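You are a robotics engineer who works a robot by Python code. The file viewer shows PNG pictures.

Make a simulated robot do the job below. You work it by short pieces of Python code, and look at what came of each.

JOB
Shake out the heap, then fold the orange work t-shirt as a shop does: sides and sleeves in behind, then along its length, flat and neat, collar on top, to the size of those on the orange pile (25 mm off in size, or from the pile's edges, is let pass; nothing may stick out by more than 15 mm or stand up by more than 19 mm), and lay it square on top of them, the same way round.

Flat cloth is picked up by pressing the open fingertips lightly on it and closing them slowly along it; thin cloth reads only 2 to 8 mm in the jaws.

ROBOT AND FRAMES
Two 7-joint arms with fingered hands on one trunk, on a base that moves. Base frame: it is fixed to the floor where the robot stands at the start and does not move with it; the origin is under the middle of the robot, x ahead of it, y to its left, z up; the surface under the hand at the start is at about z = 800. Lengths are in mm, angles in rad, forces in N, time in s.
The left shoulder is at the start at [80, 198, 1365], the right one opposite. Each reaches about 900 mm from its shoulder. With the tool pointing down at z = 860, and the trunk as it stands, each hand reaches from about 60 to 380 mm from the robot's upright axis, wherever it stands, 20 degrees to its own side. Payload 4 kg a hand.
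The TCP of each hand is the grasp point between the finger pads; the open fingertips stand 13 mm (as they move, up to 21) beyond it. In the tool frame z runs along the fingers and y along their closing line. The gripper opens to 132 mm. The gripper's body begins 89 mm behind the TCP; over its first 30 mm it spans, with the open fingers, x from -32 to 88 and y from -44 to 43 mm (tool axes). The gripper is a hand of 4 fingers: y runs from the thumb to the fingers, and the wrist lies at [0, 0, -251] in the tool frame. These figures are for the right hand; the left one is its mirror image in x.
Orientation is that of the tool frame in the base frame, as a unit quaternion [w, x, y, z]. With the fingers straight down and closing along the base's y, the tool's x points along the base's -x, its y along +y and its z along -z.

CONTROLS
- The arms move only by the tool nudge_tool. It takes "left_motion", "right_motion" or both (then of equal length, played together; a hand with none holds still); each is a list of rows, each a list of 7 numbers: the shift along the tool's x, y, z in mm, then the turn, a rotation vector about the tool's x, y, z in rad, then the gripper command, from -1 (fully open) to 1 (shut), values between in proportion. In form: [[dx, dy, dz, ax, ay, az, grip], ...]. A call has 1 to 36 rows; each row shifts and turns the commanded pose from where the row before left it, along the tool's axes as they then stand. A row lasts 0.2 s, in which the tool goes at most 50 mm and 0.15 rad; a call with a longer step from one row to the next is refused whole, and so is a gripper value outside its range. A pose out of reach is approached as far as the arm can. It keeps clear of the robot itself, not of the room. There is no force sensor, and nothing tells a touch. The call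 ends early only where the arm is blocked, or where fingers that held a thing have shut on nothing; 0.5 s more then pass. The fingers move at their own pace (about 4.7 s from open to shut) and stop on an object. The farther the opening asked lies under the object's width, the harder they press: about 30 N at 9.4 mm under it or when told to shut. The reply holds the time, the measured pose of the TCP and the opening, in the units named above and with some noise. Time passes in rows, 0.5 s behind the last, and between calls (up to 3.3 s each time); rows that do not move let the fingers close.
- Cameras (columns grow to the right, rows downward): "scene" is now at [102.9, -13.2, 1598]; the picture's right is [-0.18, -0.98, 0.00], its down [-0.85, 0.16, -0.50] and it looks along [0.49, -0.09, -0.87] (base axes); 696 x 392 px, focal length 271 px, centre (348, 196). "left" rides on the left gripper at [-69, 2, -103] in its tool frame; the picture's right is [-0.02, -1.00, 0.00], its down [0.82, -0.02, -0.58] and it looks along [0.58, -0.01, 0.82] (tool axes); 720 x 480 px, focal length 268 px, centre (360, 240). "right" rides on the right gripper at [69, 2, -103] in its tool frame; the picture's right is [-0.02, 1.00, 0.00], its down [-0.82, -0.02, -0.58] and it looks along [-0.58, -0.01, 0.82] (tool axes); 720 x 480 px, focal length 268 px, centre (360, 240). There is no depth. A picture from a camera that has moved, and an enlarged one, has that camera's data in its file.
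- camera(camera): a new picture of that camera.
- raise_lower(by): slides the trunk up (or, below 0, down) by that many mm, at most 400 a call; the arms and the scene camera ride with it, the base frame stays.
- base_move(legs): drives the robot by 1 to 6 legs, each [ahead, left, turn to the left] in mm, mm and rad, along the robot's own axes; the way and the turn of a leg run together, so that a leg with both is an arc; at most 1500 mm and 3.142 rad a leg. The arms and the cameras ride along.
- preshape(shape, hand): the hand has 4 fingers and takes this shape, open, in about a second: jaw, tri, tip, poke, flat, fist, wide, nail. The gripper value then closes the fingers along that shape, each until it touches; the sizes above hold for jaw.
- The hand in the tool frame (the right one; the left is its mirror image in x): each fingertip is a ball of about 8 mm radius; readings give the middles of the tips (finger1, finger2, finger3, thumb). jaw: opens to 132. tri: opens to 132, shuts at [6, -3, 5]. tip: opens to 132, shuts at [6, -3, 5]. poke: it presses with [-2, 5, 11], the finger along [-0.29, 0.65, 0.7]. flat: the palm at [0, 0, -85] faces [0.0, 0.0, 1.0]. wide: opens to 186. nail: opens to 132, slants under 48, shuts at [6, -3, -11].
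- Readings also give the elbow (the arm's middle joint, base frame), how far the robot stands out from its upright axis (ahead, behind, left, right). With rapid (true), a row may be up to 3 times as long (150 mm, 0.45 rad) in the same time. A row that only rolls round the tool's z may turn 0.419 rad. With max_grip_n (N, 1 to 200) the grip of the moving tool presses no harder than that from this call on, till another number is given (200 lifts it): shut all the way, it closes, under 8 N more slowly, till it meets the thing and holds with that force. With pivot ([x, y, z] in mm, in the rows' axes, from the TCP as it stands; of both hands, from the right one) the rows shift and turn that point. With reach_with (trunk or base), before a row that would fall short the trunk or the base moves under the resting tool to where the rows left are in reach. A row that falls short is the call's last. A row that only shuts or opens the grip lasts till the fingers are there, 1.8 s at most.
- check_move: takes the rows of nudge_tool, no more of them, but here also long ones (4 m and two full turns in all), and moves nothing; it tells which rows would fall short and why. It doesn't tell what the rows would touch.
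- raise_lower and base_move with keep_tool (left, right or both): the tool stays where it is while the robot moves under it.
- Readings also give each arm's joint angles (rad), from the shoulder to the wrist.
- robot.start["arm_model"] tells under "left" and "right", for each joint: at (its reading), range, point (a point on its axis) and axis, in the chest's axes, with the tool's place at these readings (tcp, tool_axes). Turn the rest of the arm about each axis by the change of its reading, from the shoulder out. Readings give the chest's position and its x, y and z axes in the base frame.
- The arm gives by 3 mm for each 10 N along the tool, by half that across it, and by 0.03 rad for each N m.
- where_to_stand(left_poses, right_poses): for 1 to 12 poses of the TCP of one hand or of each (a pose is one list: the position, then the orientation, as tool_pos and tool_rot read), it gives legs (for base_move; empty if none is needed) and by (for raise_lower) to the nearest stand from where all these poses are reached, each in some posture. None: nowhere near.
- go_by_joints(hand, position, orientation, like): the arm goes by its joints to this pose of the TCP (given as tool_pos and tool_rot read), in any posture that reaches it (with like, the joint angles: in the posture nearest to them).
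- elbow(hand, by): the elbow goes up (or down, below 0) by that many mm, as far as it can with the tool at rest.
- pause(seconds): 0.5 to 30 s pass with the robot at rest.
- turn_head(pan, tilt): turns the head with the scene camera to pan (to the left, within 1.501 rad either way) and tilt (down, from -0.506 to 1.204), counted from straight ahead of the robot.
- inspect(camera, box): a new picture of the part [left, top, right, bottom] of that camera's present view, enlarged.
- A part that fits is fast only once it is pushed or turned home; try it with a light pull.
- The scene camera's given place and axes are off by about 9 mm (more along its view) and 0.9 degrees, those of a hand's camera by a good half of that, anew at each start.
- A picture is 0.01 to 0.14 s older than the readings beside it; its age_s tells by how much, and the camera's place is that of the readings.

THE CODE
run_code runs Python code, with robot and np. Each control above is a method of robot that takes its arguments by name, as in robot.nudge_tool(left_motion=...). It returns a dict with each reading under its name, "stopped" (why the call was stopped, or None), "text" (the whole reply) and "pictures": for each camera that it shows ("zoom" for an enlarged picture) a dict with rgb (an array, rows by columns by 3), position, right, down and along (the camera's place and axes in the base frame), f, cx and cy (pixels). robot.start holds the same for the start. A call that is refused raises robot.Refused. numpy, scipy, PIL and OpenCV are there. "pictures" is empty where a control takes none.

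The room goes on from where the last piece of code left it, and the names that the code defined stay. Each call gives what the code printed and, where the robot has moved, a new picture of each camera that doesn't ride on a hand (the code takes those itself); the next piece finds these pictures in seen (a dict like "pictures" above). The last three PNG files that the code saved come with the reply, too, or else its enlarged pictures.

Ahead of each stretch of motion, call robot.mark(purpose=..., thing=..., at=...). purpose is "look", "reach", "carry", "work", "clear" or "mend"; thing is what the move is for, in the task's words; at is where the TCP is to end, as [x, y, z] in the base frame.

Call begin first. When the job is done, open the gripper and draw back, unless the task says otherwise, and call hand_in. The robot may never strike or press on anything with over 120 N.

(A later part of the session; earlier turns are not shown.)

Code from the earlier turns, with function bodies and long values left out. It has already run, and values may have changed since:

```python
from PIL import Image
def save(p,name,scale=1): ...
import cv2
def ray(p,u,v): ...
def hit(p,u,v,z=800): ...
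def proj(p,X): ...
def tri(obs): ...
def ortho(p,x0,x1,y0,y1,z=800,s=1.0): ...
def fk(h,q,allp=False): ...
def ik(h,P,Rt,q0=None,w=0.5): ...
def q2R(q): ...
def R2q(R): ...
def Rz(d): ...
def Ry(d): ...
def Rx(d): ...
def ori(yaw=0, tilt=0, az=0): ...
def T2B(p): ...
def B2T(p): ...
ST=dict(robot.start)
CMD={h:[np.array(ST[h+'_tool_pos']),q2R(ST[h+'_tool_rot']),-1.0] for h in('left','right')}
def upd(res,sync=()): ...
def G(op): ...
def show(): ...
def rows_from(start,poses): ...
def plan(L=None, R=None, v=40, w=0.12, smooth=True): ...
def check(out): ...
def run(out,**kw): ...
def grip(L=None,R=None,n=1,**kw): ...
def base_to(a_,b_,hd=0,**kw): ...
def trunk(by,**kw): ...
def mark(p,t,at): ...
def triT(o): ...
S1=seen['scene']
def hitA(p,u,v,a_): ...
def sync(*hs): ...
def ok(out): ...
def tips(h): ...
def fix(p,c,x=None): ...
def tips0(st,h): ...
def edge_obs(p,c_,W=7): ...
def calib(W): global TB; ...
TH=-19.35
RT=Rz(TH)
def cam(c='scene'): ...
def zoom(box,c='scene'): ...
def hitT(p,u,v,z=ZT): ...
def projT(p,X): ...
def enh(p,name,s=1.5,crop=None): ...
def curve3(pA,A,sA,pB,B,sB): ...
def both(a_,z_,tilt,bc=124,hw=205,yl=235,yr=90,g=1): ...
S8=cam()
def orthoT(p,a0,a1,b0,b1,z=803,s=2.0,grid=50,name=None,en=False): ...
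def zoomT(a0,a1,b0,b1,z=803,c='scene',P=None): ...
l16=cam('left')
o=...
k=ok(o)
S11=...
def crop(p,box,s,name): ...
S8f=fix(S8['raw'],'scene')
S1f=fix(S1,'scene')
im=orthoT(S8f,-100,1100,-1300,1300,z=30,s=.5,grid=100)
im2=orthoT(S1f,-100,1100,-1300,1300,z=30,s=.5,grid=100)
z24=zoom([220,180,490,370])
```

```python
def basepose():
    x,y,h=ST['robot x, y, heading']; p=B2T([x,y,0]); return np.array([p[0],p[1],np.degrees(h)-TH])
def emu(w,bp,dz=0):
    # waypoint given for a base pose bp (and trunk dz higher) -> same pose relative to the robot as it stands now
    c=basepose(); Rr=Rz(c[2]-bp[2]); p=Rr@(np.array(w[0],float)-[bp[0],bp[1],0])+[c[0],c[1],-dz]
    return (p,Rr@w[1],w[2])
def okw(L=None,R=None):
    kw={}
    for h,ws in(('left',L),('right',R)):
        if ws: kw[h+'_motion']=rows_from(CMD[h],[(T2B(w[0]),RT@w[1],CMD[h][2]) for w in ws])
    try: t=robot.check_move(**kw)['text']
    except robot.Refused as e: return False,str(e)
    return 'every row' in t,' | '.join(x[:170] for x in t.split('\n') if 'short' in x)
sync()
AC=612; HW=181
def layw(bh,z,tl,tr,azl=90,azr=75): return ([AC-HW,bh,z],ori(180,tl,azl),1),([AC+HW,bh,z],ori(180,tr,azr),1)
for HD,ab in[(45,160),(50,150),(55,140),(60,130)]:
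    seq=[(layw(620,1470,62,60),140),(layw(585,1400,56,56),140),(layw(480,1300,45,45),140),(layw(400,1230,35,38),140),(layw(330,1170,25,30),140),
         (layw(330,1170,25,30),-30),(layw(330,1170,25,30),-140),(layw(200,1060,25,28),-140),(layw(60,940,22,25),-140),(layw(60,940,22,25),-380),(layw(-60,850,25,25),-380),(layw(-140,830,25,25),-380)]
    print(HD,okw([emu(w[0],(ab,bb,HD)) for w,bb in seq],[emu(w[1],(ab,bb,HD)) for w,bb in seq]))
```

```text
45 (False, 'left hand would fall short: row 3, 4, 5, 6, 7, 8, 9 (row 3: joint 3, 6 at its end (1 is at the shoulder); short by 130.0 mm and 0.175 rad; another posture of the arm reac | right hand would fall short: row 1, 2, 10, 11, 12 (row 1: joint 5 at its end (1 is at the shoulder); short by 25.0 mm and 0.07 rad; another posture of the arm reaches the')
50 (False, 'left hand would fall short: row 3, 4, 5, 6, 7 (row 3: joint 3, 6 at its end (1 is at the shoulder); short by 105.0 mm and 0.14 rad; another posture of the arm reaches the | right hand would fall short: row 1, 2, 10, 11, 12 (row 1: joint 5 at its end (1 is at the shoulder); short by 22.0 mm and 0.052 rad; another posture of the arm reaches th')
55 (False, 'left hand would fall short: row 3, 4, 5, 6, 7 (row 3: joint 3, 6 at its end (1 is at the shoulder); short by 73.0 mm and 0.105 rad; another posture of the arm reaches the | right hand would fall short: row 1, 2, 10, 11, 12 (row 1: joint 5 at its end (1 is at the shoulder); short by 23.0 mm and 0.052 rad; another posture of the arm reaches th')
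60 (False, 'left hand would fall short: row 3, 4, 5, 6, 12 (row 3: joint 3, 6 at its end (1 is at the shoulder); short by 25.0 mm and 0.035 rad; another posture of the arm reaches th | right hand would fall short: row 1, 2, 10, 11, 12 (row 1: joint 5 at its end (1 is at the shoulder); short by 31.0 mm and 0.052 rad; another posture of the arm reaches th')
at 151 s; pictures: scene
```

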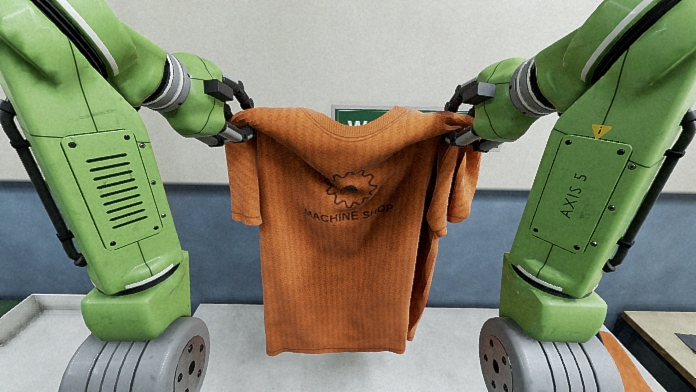

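```python
def layw(bh,z,tl,tr,azl=75,azr=62): return ([AC-HW,bh,z],ori(180,tl,azl),1),([AC+HW,bh,z],ori(180,tr,azr),1)
for HD,ab in[(45,160),(50,150),(55,140)]:
  for d0 in(540,500):
    seq=[layw(d0,1460,64,62),layw(d0-20,1400,64,60),layw(d0-70,1310,60,55),layw(420,1230,55,50),layw(390,1110,42,42),layw(330,1000,32,36),layw(280,920,28,34),layw(230,835,25,32)]
    print(HD,d0,okw([emu(w[0],(ab,0,HD)) for w in seq],[emu(w[1],(ab,0,HD)) for w in seq]))
```

```text
45 540 (False, 'right hand would fall short: row 7, 8 (row 7: joint 5 at its end (1 is at the shoulder); short by 43.0 mm and 0.017 rad; another posture of the arm reaches the last pose;')
45 500 (False, 'right hand would fall short: row 7, 8 (row 7: joint 5 at its end (1 is at the shoulder); short by 43.0 mm and 0.017 rad; another posture of the arm reaches the last pose;')
50 540 (False, 'right hand would fall short: row 7, 8 (row 7: joint 5 at its end (1 is at the shoulder); short by 49.0 mm and 0.017 rad; another posture of the arm reaches the last pose;')
50 500 (False, 'right hand would fall short: row 7, 8 (row 7: joint 5 at its end (1 is at the shoulder); short by 49.0 mm and 0.017 rad; another posture of the arm reaches the last pose;')
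55 540 (False, 'right hand would fall short: row 7, 8 (row 7: joint 3, 5 at its end (1 is at the shoulder); short by 48.0 mm and 0.017 rad; another posture of the arm reaches the last po')
55 500 (False, 'right hand would fall short: row 7, 8 (row 7: joint 3, 5 at its end (1 is at the shoulder); short by 48.0 mm and 0.017 rad; another posture of the arm reaches the last po')
at 151 s; pictures: scene
```

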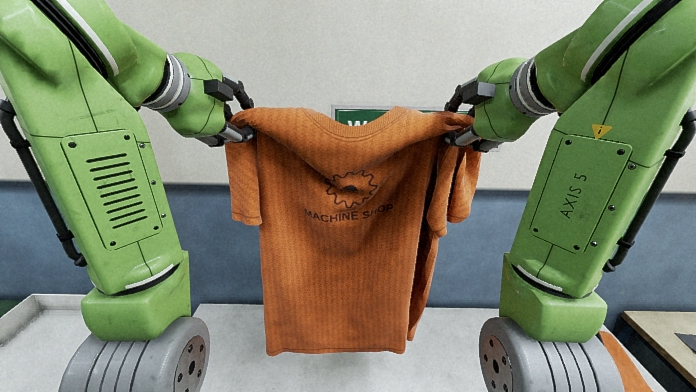

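```python
HD,ab=48,150
for t1,t2,az in[(26,20,62),(22,15,70),(18,10,80),(22,15,45)]:
    seq=[layw(520,1460,64,62),layw(500,1400,64,60),layw(460,1310,60,55),layw(420,1230,55,50),layw(390,1110,42,40),layw(330,1000,32,30,80,az),layw(280,920,28,t1,85,az),layw(230,832,25,t2,85,az)]
    print(t1,t2,az,okw([emu(w[0],(ab,0,HD)) for w in seq],[emu(w[1],(ab,0,HD)) for w in seq]))
```

```text
26 20 62 (True, '')
22 15 70 (True, '')
18 10 80 (True, '')
22 15 45 (True, '')
at 151 s; pictures: scene
```

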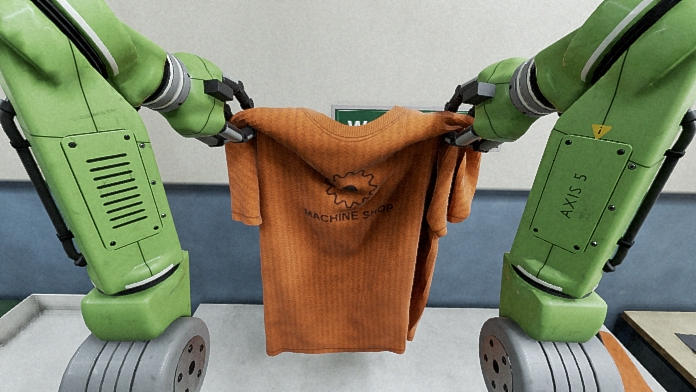

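```python
sync()
def sh(a_,z_,n=1): return ([a_,124+HW,z_],None,1,n),([a_,124-HW,z_],None,1,n)
W=[sh(755,1590,2),sh(755,1590),sh(785,1490),sh(785,1490),sh(750,1600),sh(750,1600),sh(785,1490),sh(785,1490),sh(745,1560),sh(745,1560)]
o=plan(L=[w[0] for w in W],R=[w[1] for w in W],smooth=False); k=ok(o); print(k)
if k[0]:
    mark('work','shake out the t-shirt',[745,124+HW,1560])
    run(o,rapid=True); show()
    S11=cam(); save(S11,'a.png',1.7)
```

```text
(True, '')
t 155.1 stopped None base T [165.9  123.97] hdg -0.0 chest z 1368.6
left T [ 739.98  304.59 1562.3 ] cmd [ 745.  305. 1560.] z [ 0.89 -0.12 -0.44] y [-0.45 -0.08 -0.89] open 0.0 q [0.051, 0.691, 1.534, 0.876, 2.248, 2.618, -0.944] elb [ 462.76  333.15 1370.  ]
right T [ 740.04  -57.44 1562.1 ] cmd [ 745.  -57. 1560.] z [ 0.89  0.12 -0.44] y [-0.45  0.08 -0.89] open 0.0 q [0.058, 0.716, 1.484, 0.929, 2.196, 2.686, -0.998] elb [ 470.08  -86.11 1370.  ]
at 155 s; pictures: scene, a.png
```

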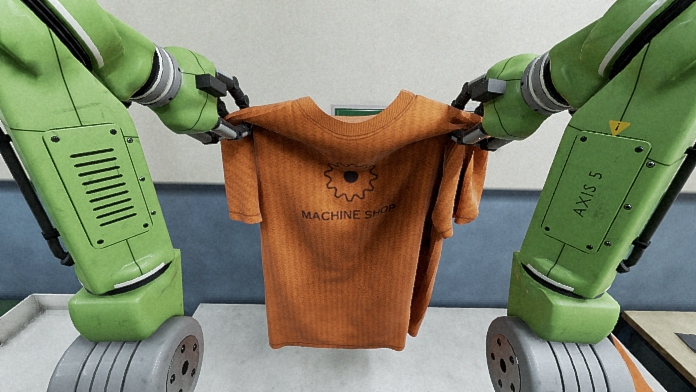

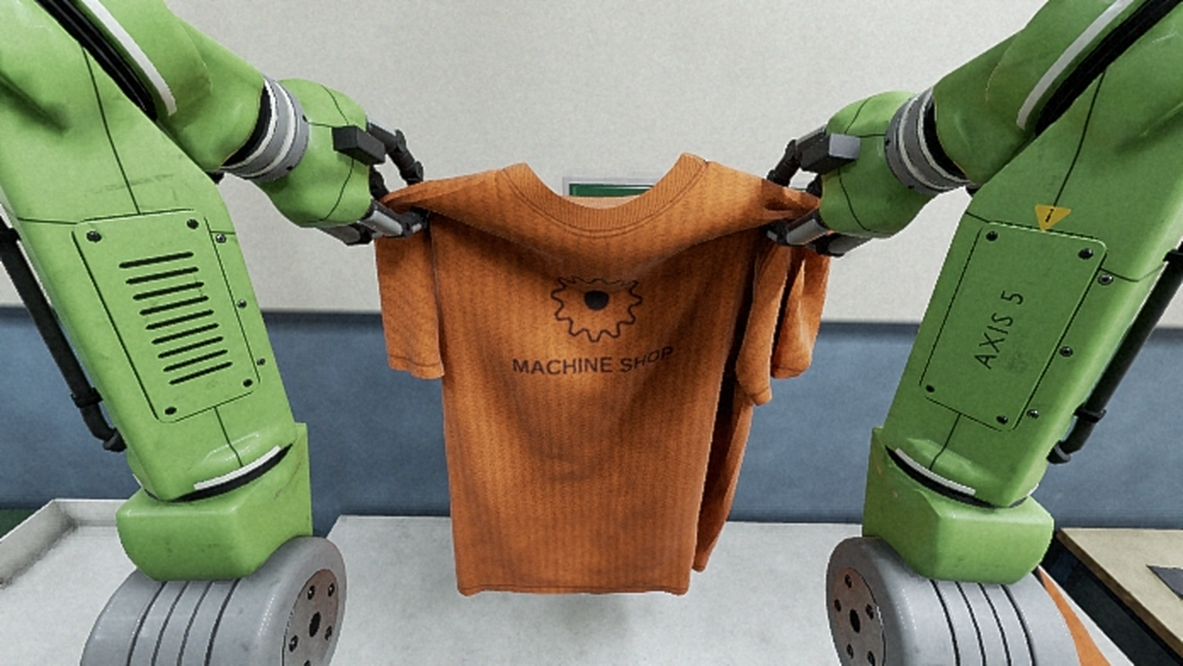

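```python
mark('work','lay the t-shirt face down along the table',[AC-HW,-140,832])
base_to(150,100,48); upd(robot.turn_head(pan=0.0,tilt=0.8)); show()
W=[layw(625,1470,64,62)]
o=plan(L=[w[0] for w in W],R=[w[1] for w in W],v=25,w=0.08)
print([round(np.linalg.norm(x[0]-y[0])) for x,y in zip(o['left'],o['right'])]); k=ok(o); print(k)
if k[0]:
    W=[layw(625,1470,64,62),layw(605,1410,64,60),layw(560,1325,60,55),layw(515,1245,55,50)]
    o=plan(L=[w[0] for w in W],R=[w[1] for w in W],v=25,w=0.08); k=ok(o); print(k)
    if k[0]: run(o); show()
S12=cam(); save(S12,'a.png',1.7)
```

```text
t 159.6 stopped None base T [148.02 100.31] hdg 48.1 chest z 1368.6
left T [ 397.65  648.91 1562.8 ] cmd [ 398.25  649.02 1562.7 ] z [ 0.68  0.58 -0.44] y [-0.24 -0.39 -0.89] open 0.0 q [0.051, 0.693, 1.532, 0.874, 2.25, 2.616, -0.944] elb [ 191.88  461.65 1370.  ]
right T [ 667.12  407.03 1562.1 ] cmd [ 667.68  407.23 1561.9 ] z [ 0.5   0.75 -0.44] y [-0.36 -0.28 -0.89] open 0.0 q [0.056, 0.714, 1.482, 0.93, 2.194, 2.686, -0.997] elb [ 508.73  187.13 1369.  ]
[354, 348, 343, 340, 338, 338, 340, 343, 348, 354, 362]
(True, '')
(True, '')
t 165.8 stopped None base T [147.99 100.41] hdg 48.1 chest z 1368.4
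left T [ 434.58  519.01 1243.2 ] cmd [ 431.  515. 1245.] z [ 0.21  0.79 -0.57] y [ 0.11 -0.6  -0.79] open 0.0 q [-0.761, -0.215, 1.265, 1.515, 1.236, 2.456, -0.112] elb [ 182.42  301.47 1152.  ]
right T [ 796.15  518.59 1242.8 ] cmd [ 793.  515. 1245.] z [ 0.36  0.68 -0.64] y [ 0.15 -0.72 -0.68] open 0.0 q [0.108, 0.452, 0.822, 1.14, 2.791, 1.906, -1.333] elb [ 531.43  191.92 1203.  ]
at 166 s; pictures: scene, a.png
```

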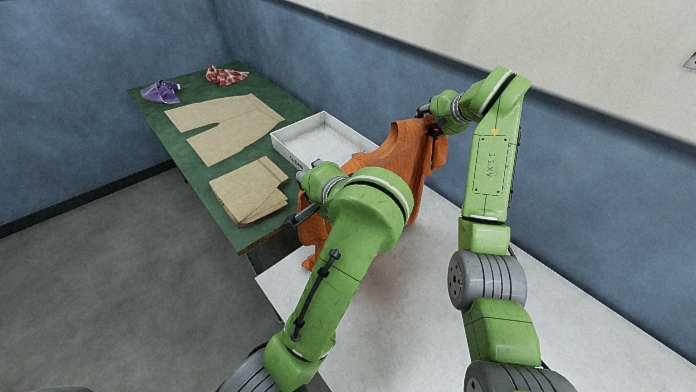

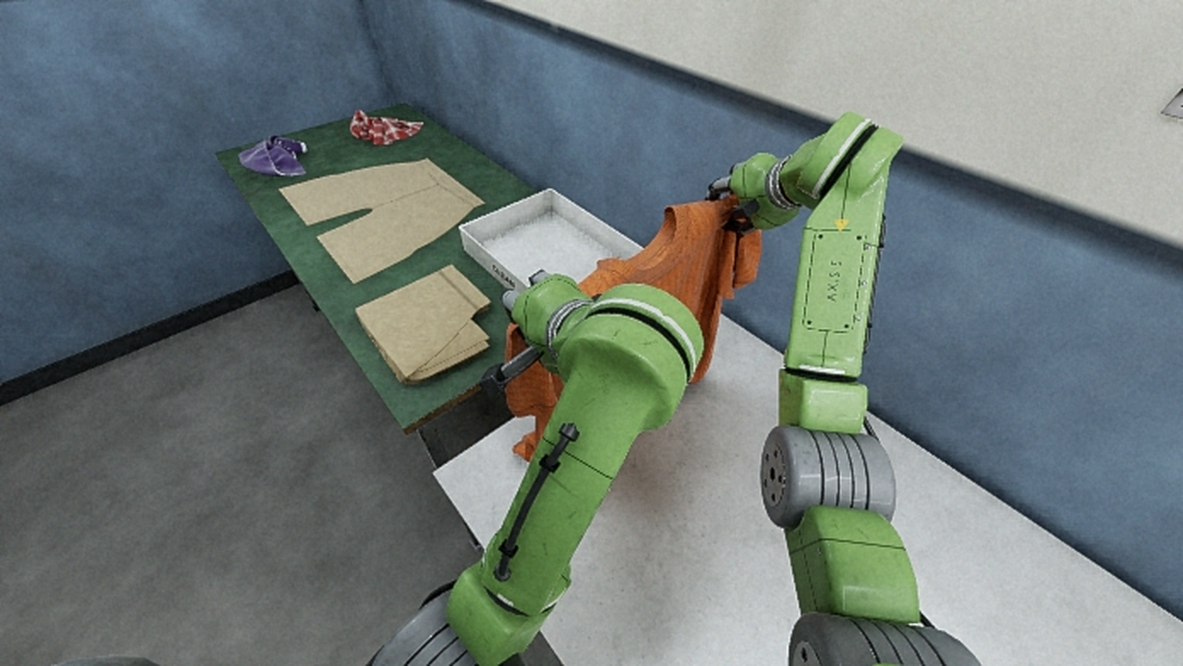

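```python
base_to(150,-160,48); show()
bb=-160
W=[layw(bb+390,1110,42,40),layw(bb+330,1000,32,30,80,62),layw(bb+280,930,28,26,85,62)]
o=plan(L=[w[0] for w in W],R=[w[1] for w in W],v=25,w=0.08); k=ok(o); print(k)
S12=cam(); save(S12,'a.png',1.4)
if k[0]: run(o); show()
S12=cam(); save(S12,'b.png',1.7)
```

```text
t 170.2 stopped None base T [ 151.15 -156.67] hdg 48.2 chest z 1368.5
left T [ 439.13  259.78 1244.1 ] cmd [ 439.13  259.78 1244.1 ] z [ 0.21  0.79 -0.57] y [ 0.11 -0.6  -0.79] open 0.0 q [-0.759, -0.211, 1.264, 1.513, 1.237, 2.454, -0.11] elb [ 187.78   44.75 1152.  ]
right T [ 800.66  259.76 1243.9 ] cmd [ 800.66  259.76 1243.9 ] z [ 0.36  0.68 -0.64] y [ 0.15 -0.72 -0.68] open 0.0 q [0.108, 0.454, 0.82, 1.138, 2.791, 1.904, -1.332] elb [ 536.79  -64.8  1203.  ]
(True, '')
t 174.6 stopped None base T [ 151.18 -156.45] hdg 48.2 chest z 1368.5
left T [430.67 120.61 930.  ] cmd [431. 120. 930.] z [ 0.04  0.47 -0.88] y [ 0.01 -0.88 -0.47] open 0.0 q [-0.93, -0.234, 0.661, 1.541, 1.656, 2.473, 0.503] elb [ 123.52   28.54 1068.  ]
right T [793.22 121.28 930.  ] cmd [793. 120. 930.] z [ 0.21  0.39 -0.9 ] y [ 0.04 -0.92 -0.39] open 0.0 q [0.264, 0.106, 0.627, 1.14, 2.81, 1.766, -1.513] elb [ 486.8  -142.77 1101.  ]
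at 175 s; pictures: scene, a.png, b.png
```

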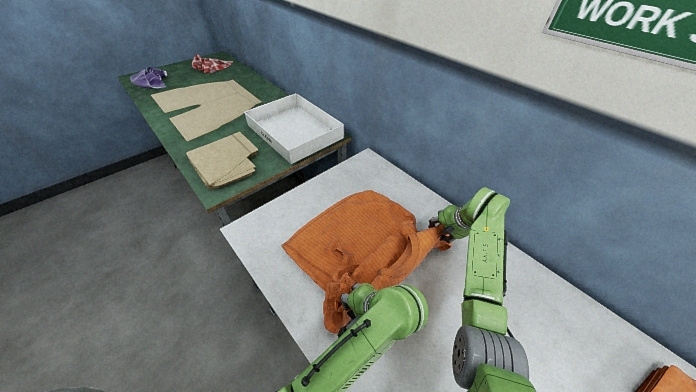

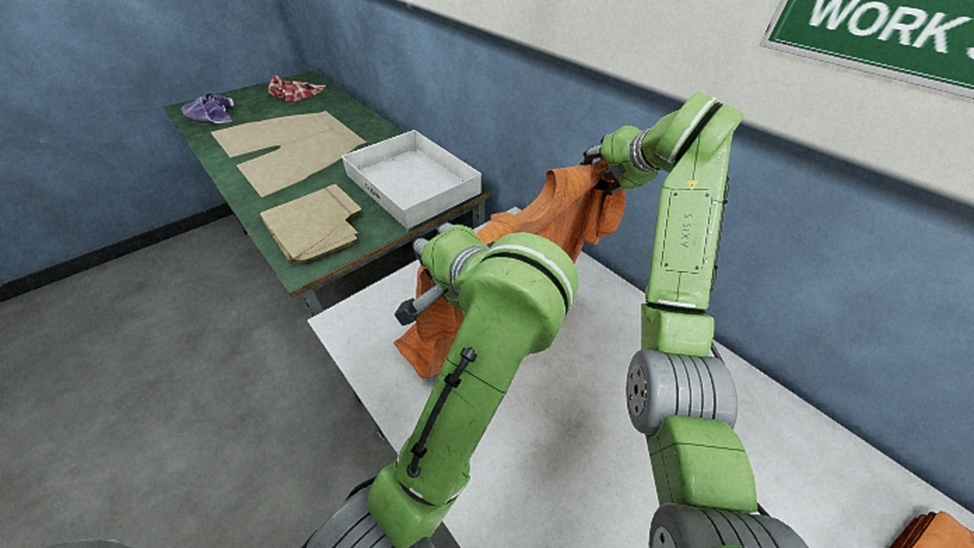

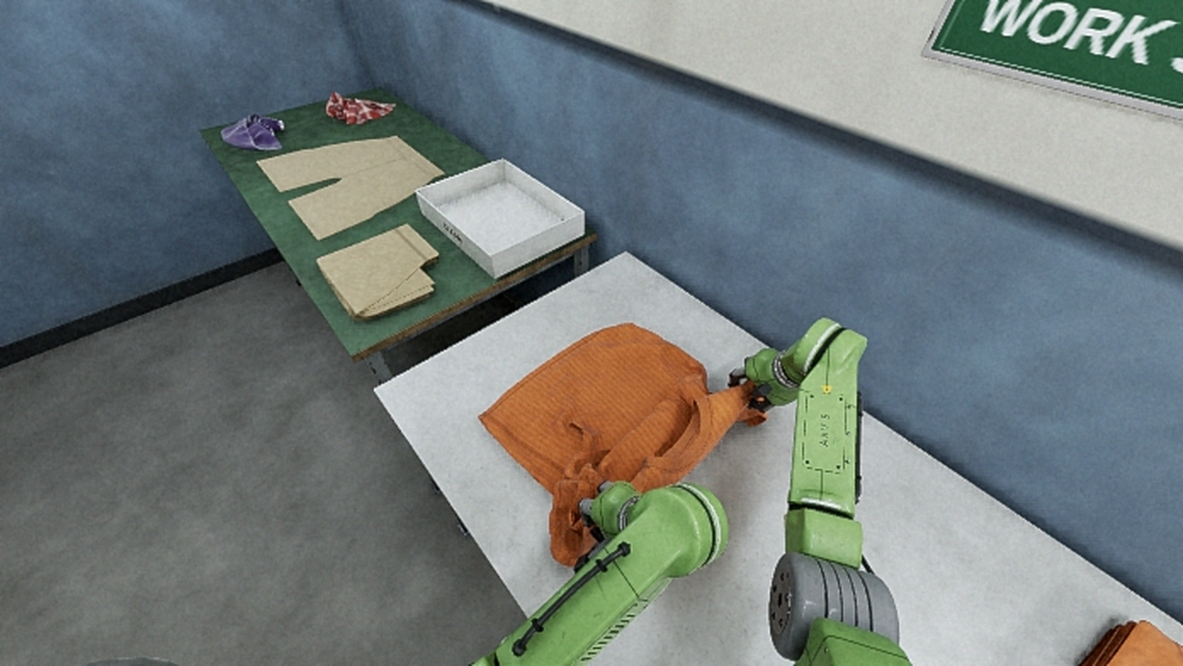

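```python
base_to(150,-410,48); show()
S13=cam(); save(S13,'a.png',1.5)
z25=zoomT(250,1000,-250,600); orthoT(z25,250,1000,-300,600,s=1.4,name='b.png')
```

```text
t 177.9 stopped None base T [ 156.42 -415.23] hdg 48.4 chest z 1368.5
left T [ 433.55 -137.2   930.4 ] cmd [ 433.55 -137.2   930.4 ] z [ 0.04  0.47 -0.88] y [ 0.01 -0.88 -0.47] open 0.0 q [-0.93, -0.23, 0.667, 1.531, 1.649, 2.48, 0.494] elb [ 127.94 -228.52 1068.  ]
right T [ 795.57 -136.51  930.3 ] cmd [ 795.57 -136.51  930.3 ] z [ 0.21  0.39 -0.9 ] y [ 0.04 -0.92 -0.39] open 0.0 q [0.264, 0.105, 0.627, 1.141, 2.808, 1.766, -1.513] elb [ 489.01 -399.54 1101.  ]
at 178 s; pictures: scene, a.png, b.png
```

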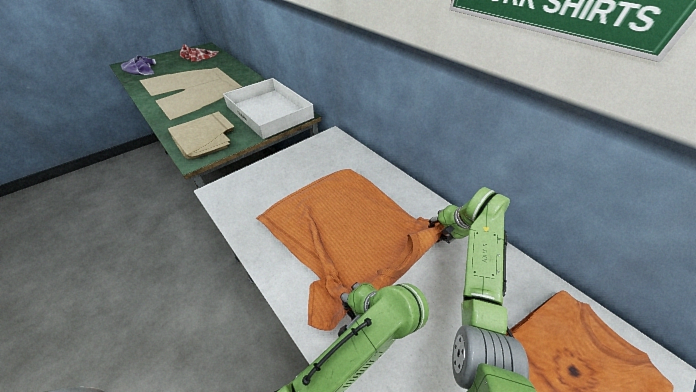

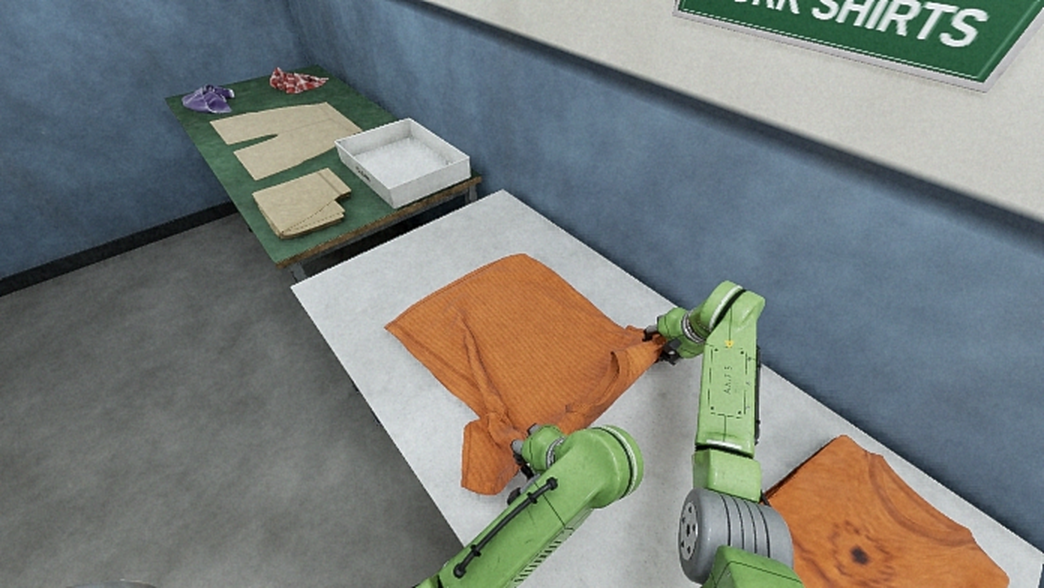

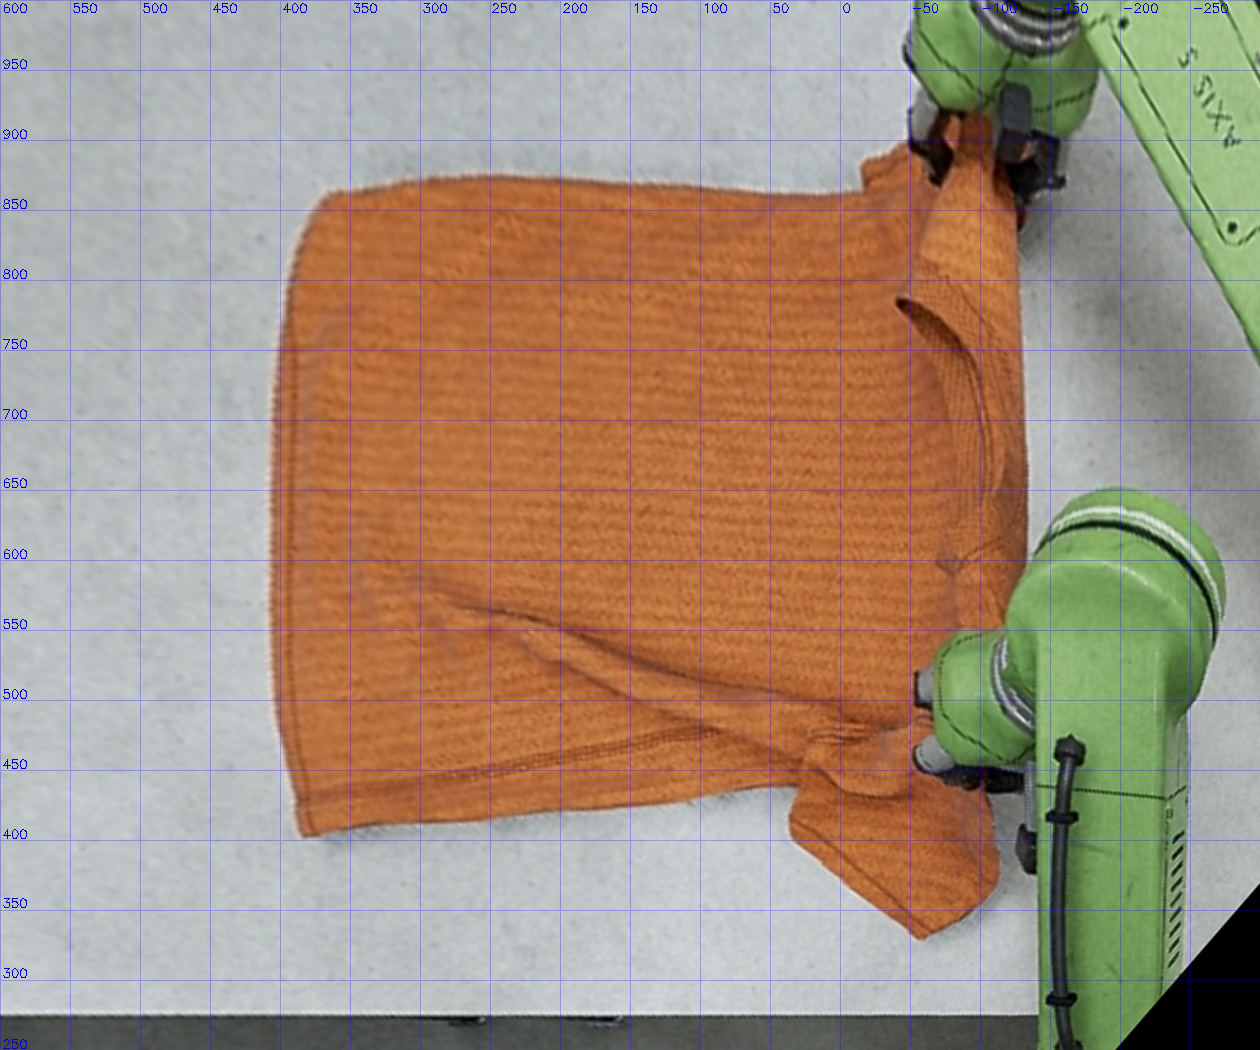

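```python
sync()
W=[layw(-180,880,28,23,88,68),layw(-215,832,28,18,90,75)]
o=plan(L=[w[0] for w in W],R=[w[1] for w in W],v=18,w=0.08); k=ok(o); print(k)
if k[0]: run(o); show()
z25=zoomT(250,1000,-300,600); orthoT(z25,250,1000,-350,550,s=1.4,name='b.png')
Image.fromarray(np.vstack([cam('left')['rgb'],cam('right')['rgb']]).astype('uint8')).save('hands.png')
```

```text
(True, '')
t 180.6 stopped None base T [ 156.42 -415.23] hdg 48.4 chest z 1368.5
left T [ 430.88 -213.49  831.6 ] cmd [ 431. -215.  832.] z [ 0.    0.47 -0.88] y [ 0.   -0.88 -0.47] open 0.0 q [-1.134, -0.068, 0.375, 1.388, 1.831, 2.279, 0.946] elb [ 133.58 -244.56 1052.  ]
right T [ 792.82 -213.79  831.7 ] cmd [ 793. -215.  832.] z [ 0.08  0.3  -0.95] y [ 0.01 -0.95 -0.3 ] open 0.0 q [0.401, 0.126, 0.508, 1.004, 2.855, 1.719, -1.656] elb [ 493.47 -421.29 1088.  ]
at 182 s; pictures: scene, b.png, hands.png
```

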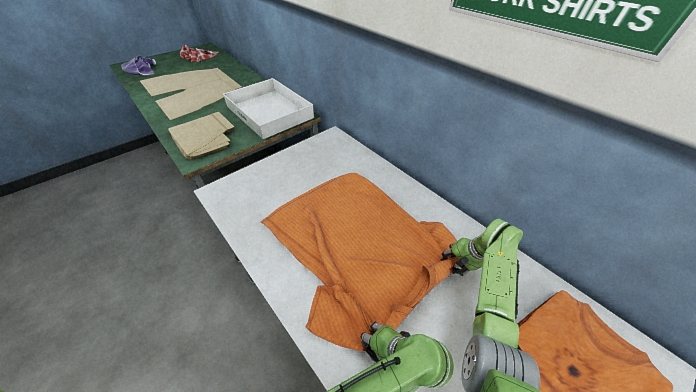

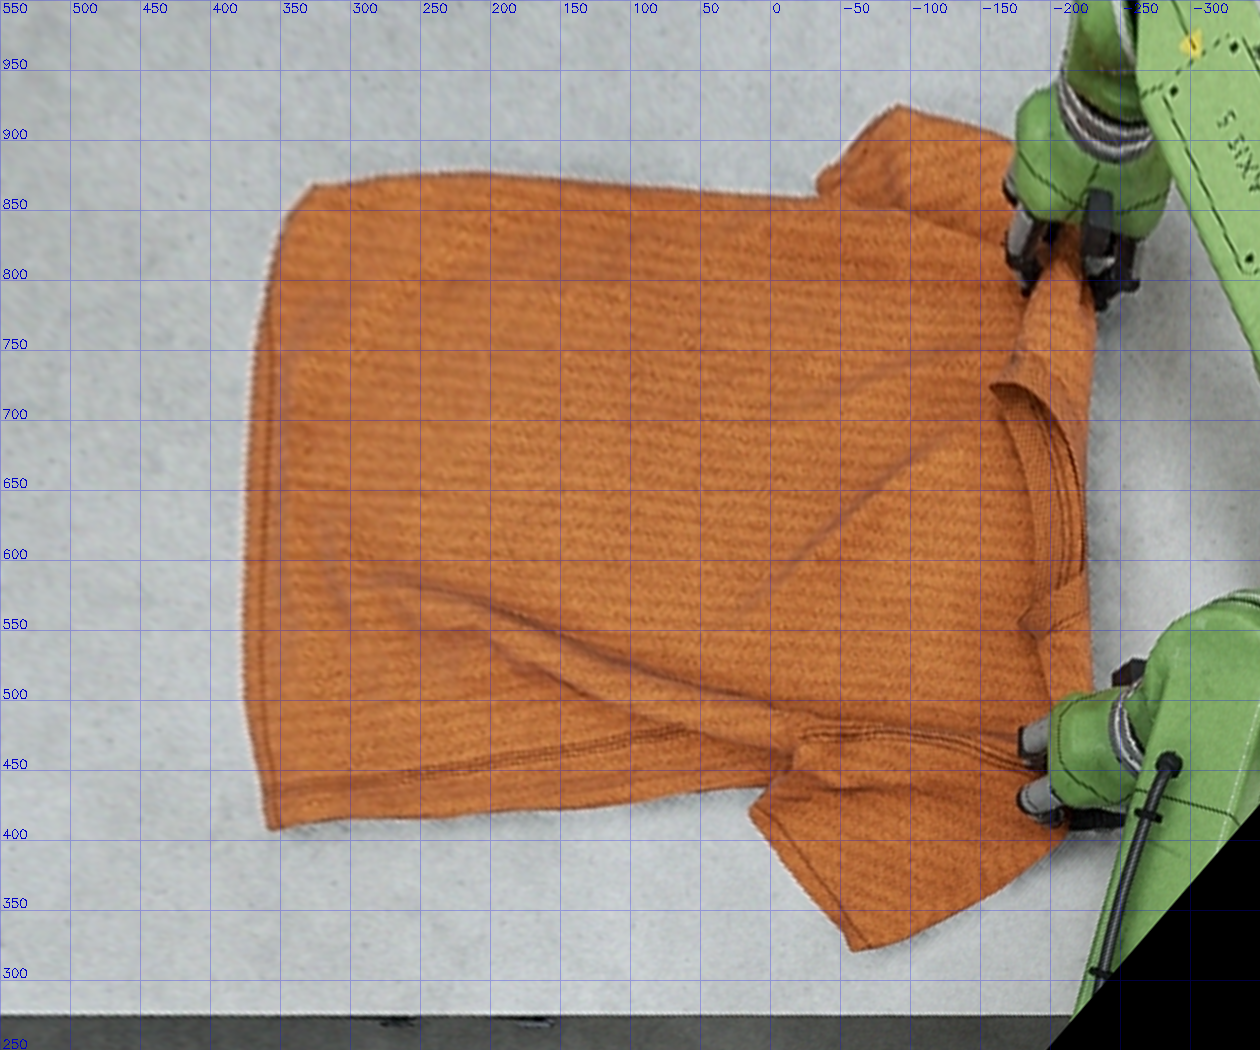

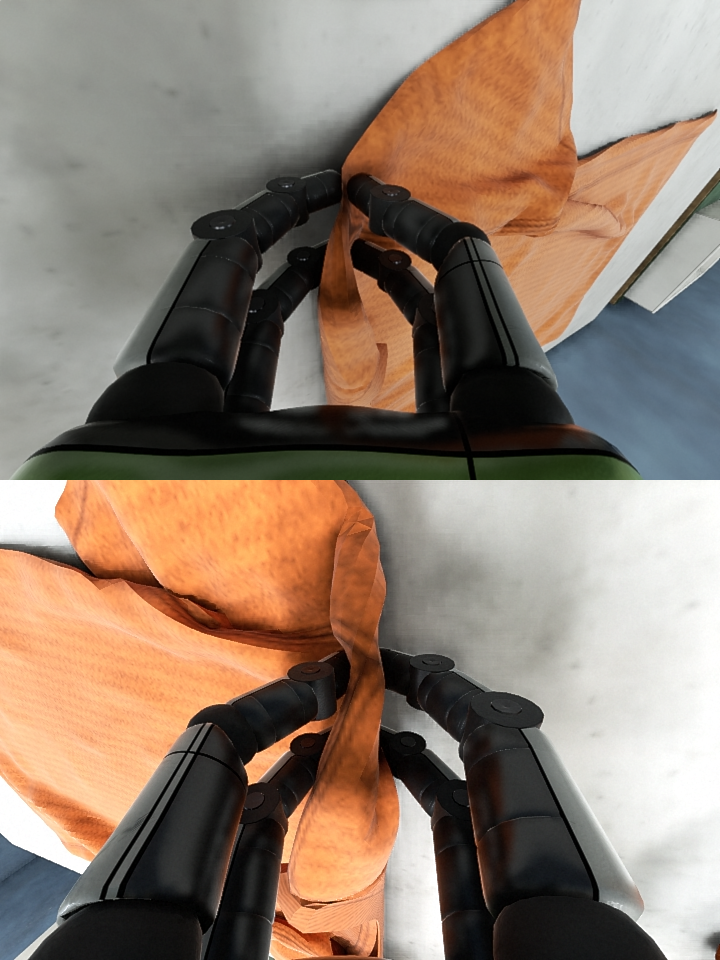

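```python
mark('clear','shoulders of the t-shirt',[431,-215,832])
grip(L=G(48),R=G(48),n=1); show()
z25=zoomT(330,900,-320,-20); orthoT(z25,300,950,-350,50,s=1.7,name='b.png'); save(z25,'a.png',1.6)
Image.fromarray(np.vstack([cam('left')['rgb'],cam('right')['rgb']]).astype('uint8')).save('hands.png')
```

```text
t 183.4 stopped None base T [ 156.42 -415.23] hdg 48.4 chest z 1368.5
left T [ 431.03 -213.33  831.7 ] cmd [ 431. -215.  832.] z [ 0.    0.47 -0.88] y [ 0.   -0.88 -0.47] open 49.3 q [-1.133, -0.068, 0.377, 1.388, 1.833, 2.279, 0.942] elb [ 133.58 -244.56 1052.  ]
right T [ 792.91 -213.75  831.8 ] cmd [ 793. -215.  832.] z [ 0.08  0.3  -0.95] y [ 0.01 -0.95 -0.3 ] open 48.6 q [0.401, 0.126, 0.508, 1.002, 2.855, 1.719, -1.658] elb [ 493.47 -421.29 1088.  ]
at 184 s; pictures: scene, b.png, a.png, hands.png
```

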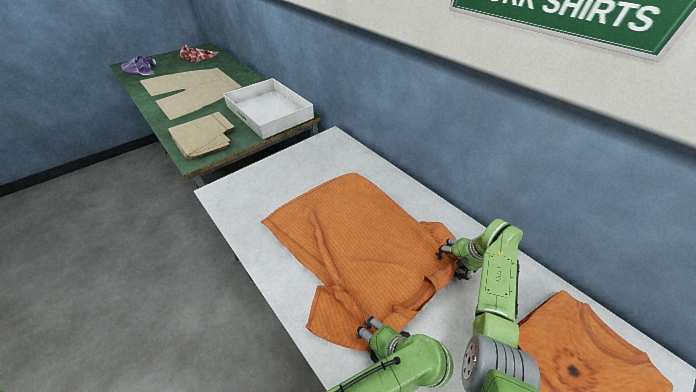

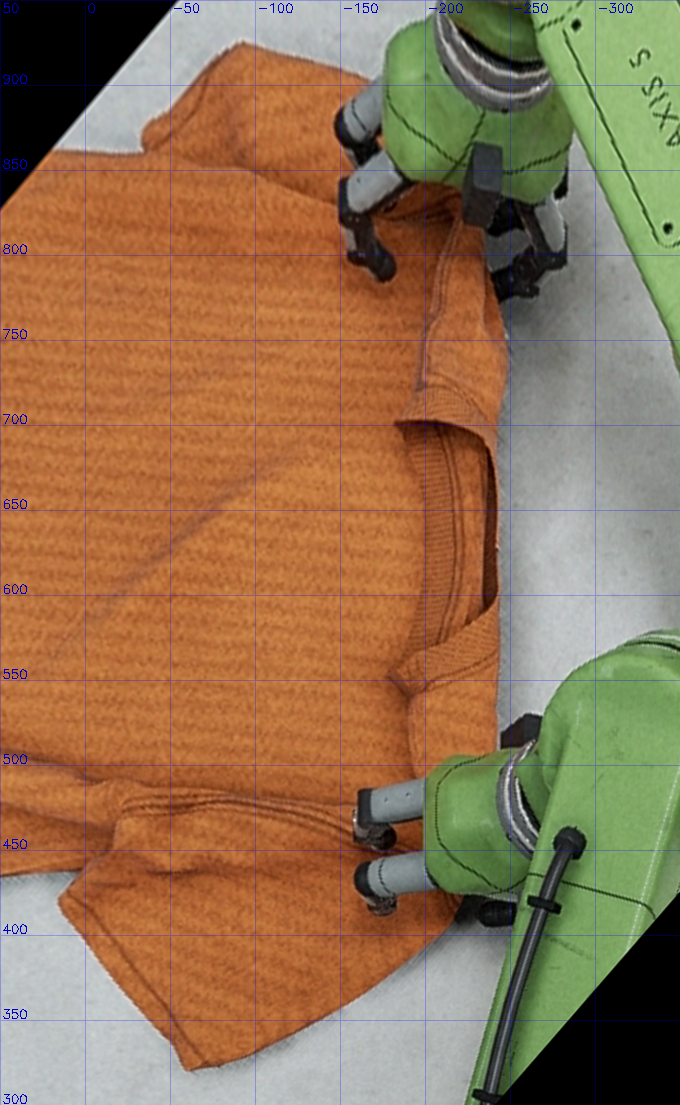

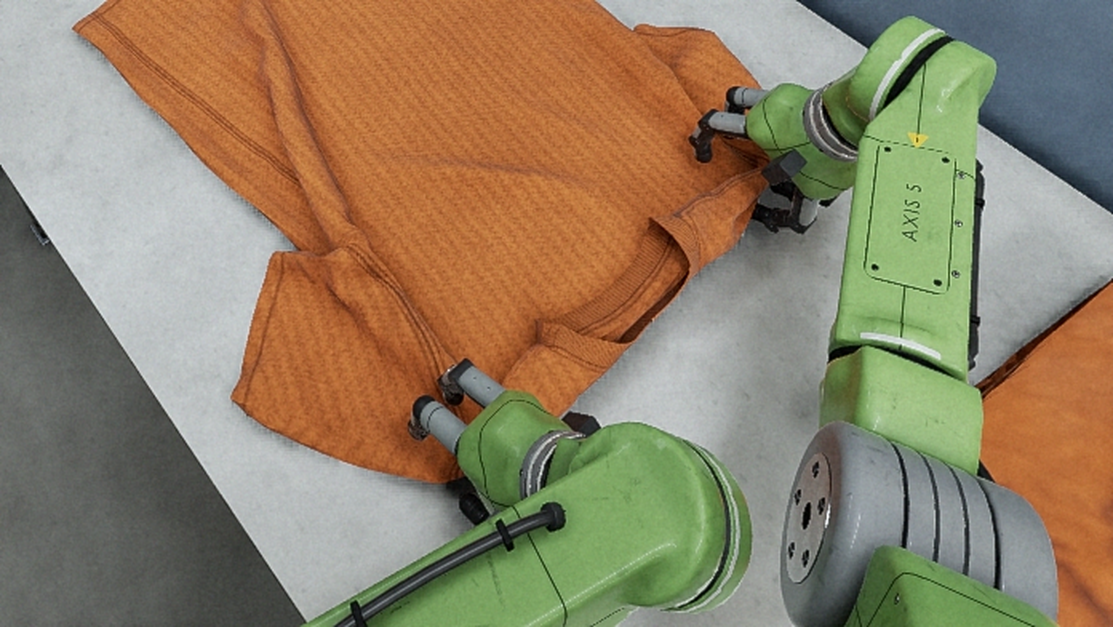

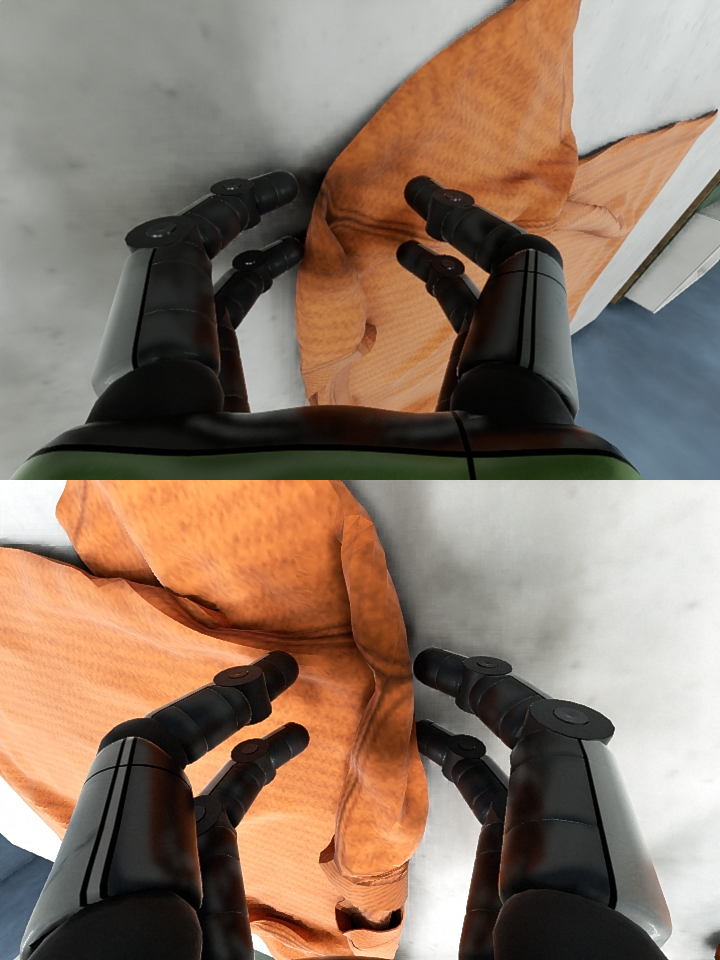

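```python
sync()
g=G(76); Rv=ori(180)
W=[(([440,-208,875],ori(180,18,90),g),([783,-208,875],ori(180,12,85),g)),
   (([528,-204,868],Rv,g),([726,-206,868],Rv,g)),
   (([530,-204,821],Rv,g),([724,-208,821],Rv,g)),
   (([530,-206,821],Rv,g,1),([724,-210,821],Rv,g,1)),
   (([530,-335,820],Rv,g),([724,-335,820],Rv,g)),
   (([528,-340,900],Rv,g),([726,-335,900],Rv,g))]
o=plan(L=[w[0] for w in W],R=[w[1] for w in W],v=22,w=0.1); k=ok(o); print(len(o['left']),k)
```

```text
22 (False, 'left hand would fall short: row 20 (row 20: the arm would meet the other arm; short by 11.0 mm and 0.0 rad; the last pose is in reach with the trunk m | right hand would fall short: row 20 (row 20: the arm would meet the other arm; short by 11.0 mm and 0.0 rad; another posture of the arm reaches the la')
at 184 s; pictures: scene
```

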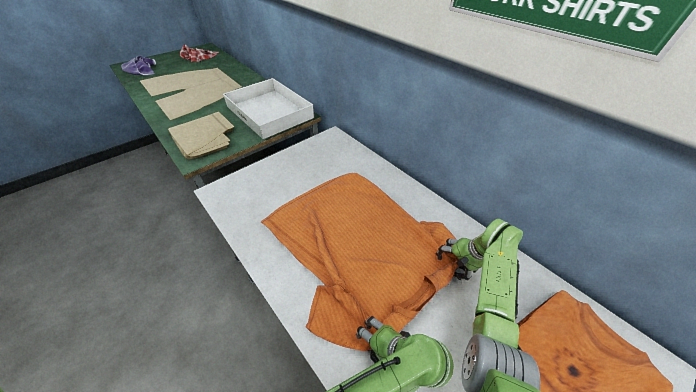

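```python
W=[(([440,-208,875],ori(180,18,90),g),([783,-208,875],ori(180,12,85),g)),
   (([528,-204,868],Rv,g),([726,-206,868],Rv,g)),
   (([530,-204,821],Rv,g),([724,-208,821],Rv,g)),
   (([530,-206,821],Rv,g,1),([724,-210,821],Rv,g,1)),
   (([520,-328,820],Rv,g),([732,-328,820],Rv,g)),
   (([505,-320,900],Rv,g),([745,-325,900],Rv,g))]
o=plan(L=[w[0] for w in W],R=[w[1] for w in W],v=22,w=0.1); k=ok(o); print(len(o['left']),k)
if k[0]:
    mark('work','sweep the collar of the t-shirt flat',[520,-328,820])
    run(o); show()
    z25=zoomT(300,950,-350,420); orthoT(z25,280,980,-400,450,s=1.4,name='b.png')
    Image.fromarray(np.vstack([cam('left')['rgb'],cam('right')['rgb']]).astype('uint8')).save('hands.png')
```

```text
22 (True, '')
t 188.9 stopped None base T [ 156.42 -415.23] hdg 48.4 chest z 1368.5
left T [ 504.7  -320.79  899.4 ] cmd [ 505. -320.  900.] z [-0.  0. -1.] y [-0. -1. -0.] open 75.6 q [-1.065, 0.157, 0.447, 1.302, 2.187, 2.457, 0.834] elb [ 209.99 -256.93 1085.  ]
right T [ 745.32 -324.79  900.2 ] cmd [ 745. -325.  900.] z [ 0.  0. -1.] y [ 0. -1.  0.] open 74.9 q [0.452, -0.164, 0.916, 1.096, 2.276, 2.339, -2.046] elb [ 462.48 -441.71 1105.  ]
at 189 s; pictures: scene, b.png, hands.png
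```

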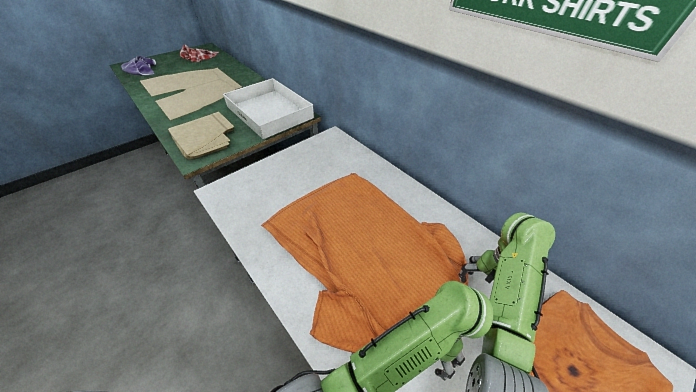

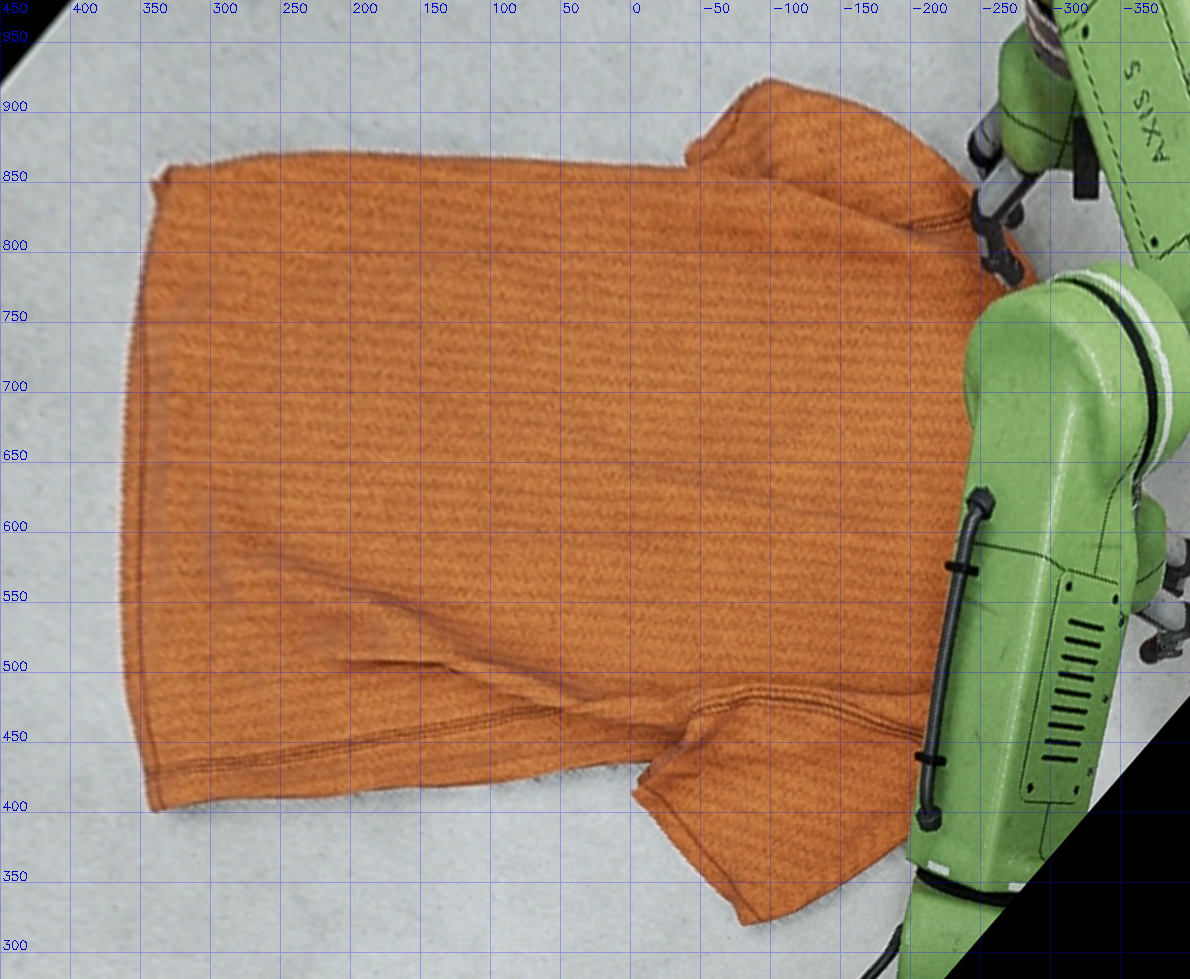

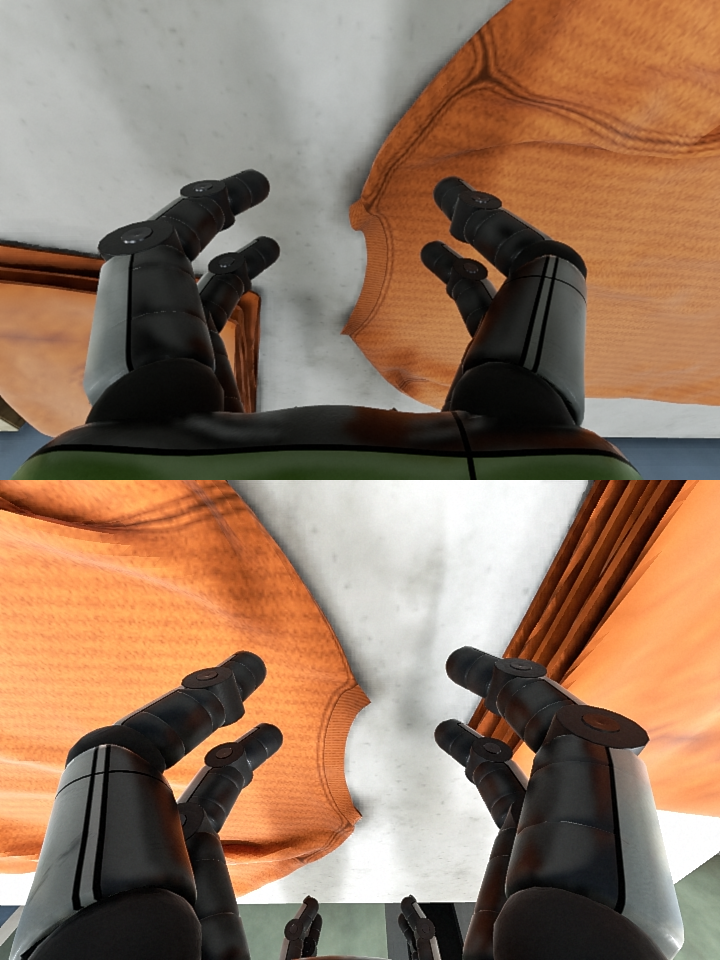

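```python
lA=cam('left'); rA=cam('right'); SA=cam()
i1=orthoT(lA,380,900,-480,-100,z=804,s=1.6); i2=orthoT(rA,380,900,-480,-100,z=804,s=1.6)
Image.fromarray(np.hstack([i1,i2])).save('a.png')
zpA=zoomT(560,980,-780,-400,z=840); orthoT(zpA,560,1000,-800,-380,z=853,s=2,name='b.png')
rz=zoom([450,0,720,330],'right'); save(rz,'c.png',1.5)
print(triT([(lA,343,334),(rA,370,222)]),triT([(lA,351,228),(rA,361,338)]))
```

```text
(array([ 697.94, -329.94,  819.1 ]), array([2.3, 2.3])) (array([ 552.11, -321.12,  823.54]), array([1.3, 1.3]))
at 189 s; pictures: a.png, b.png, c.png
```

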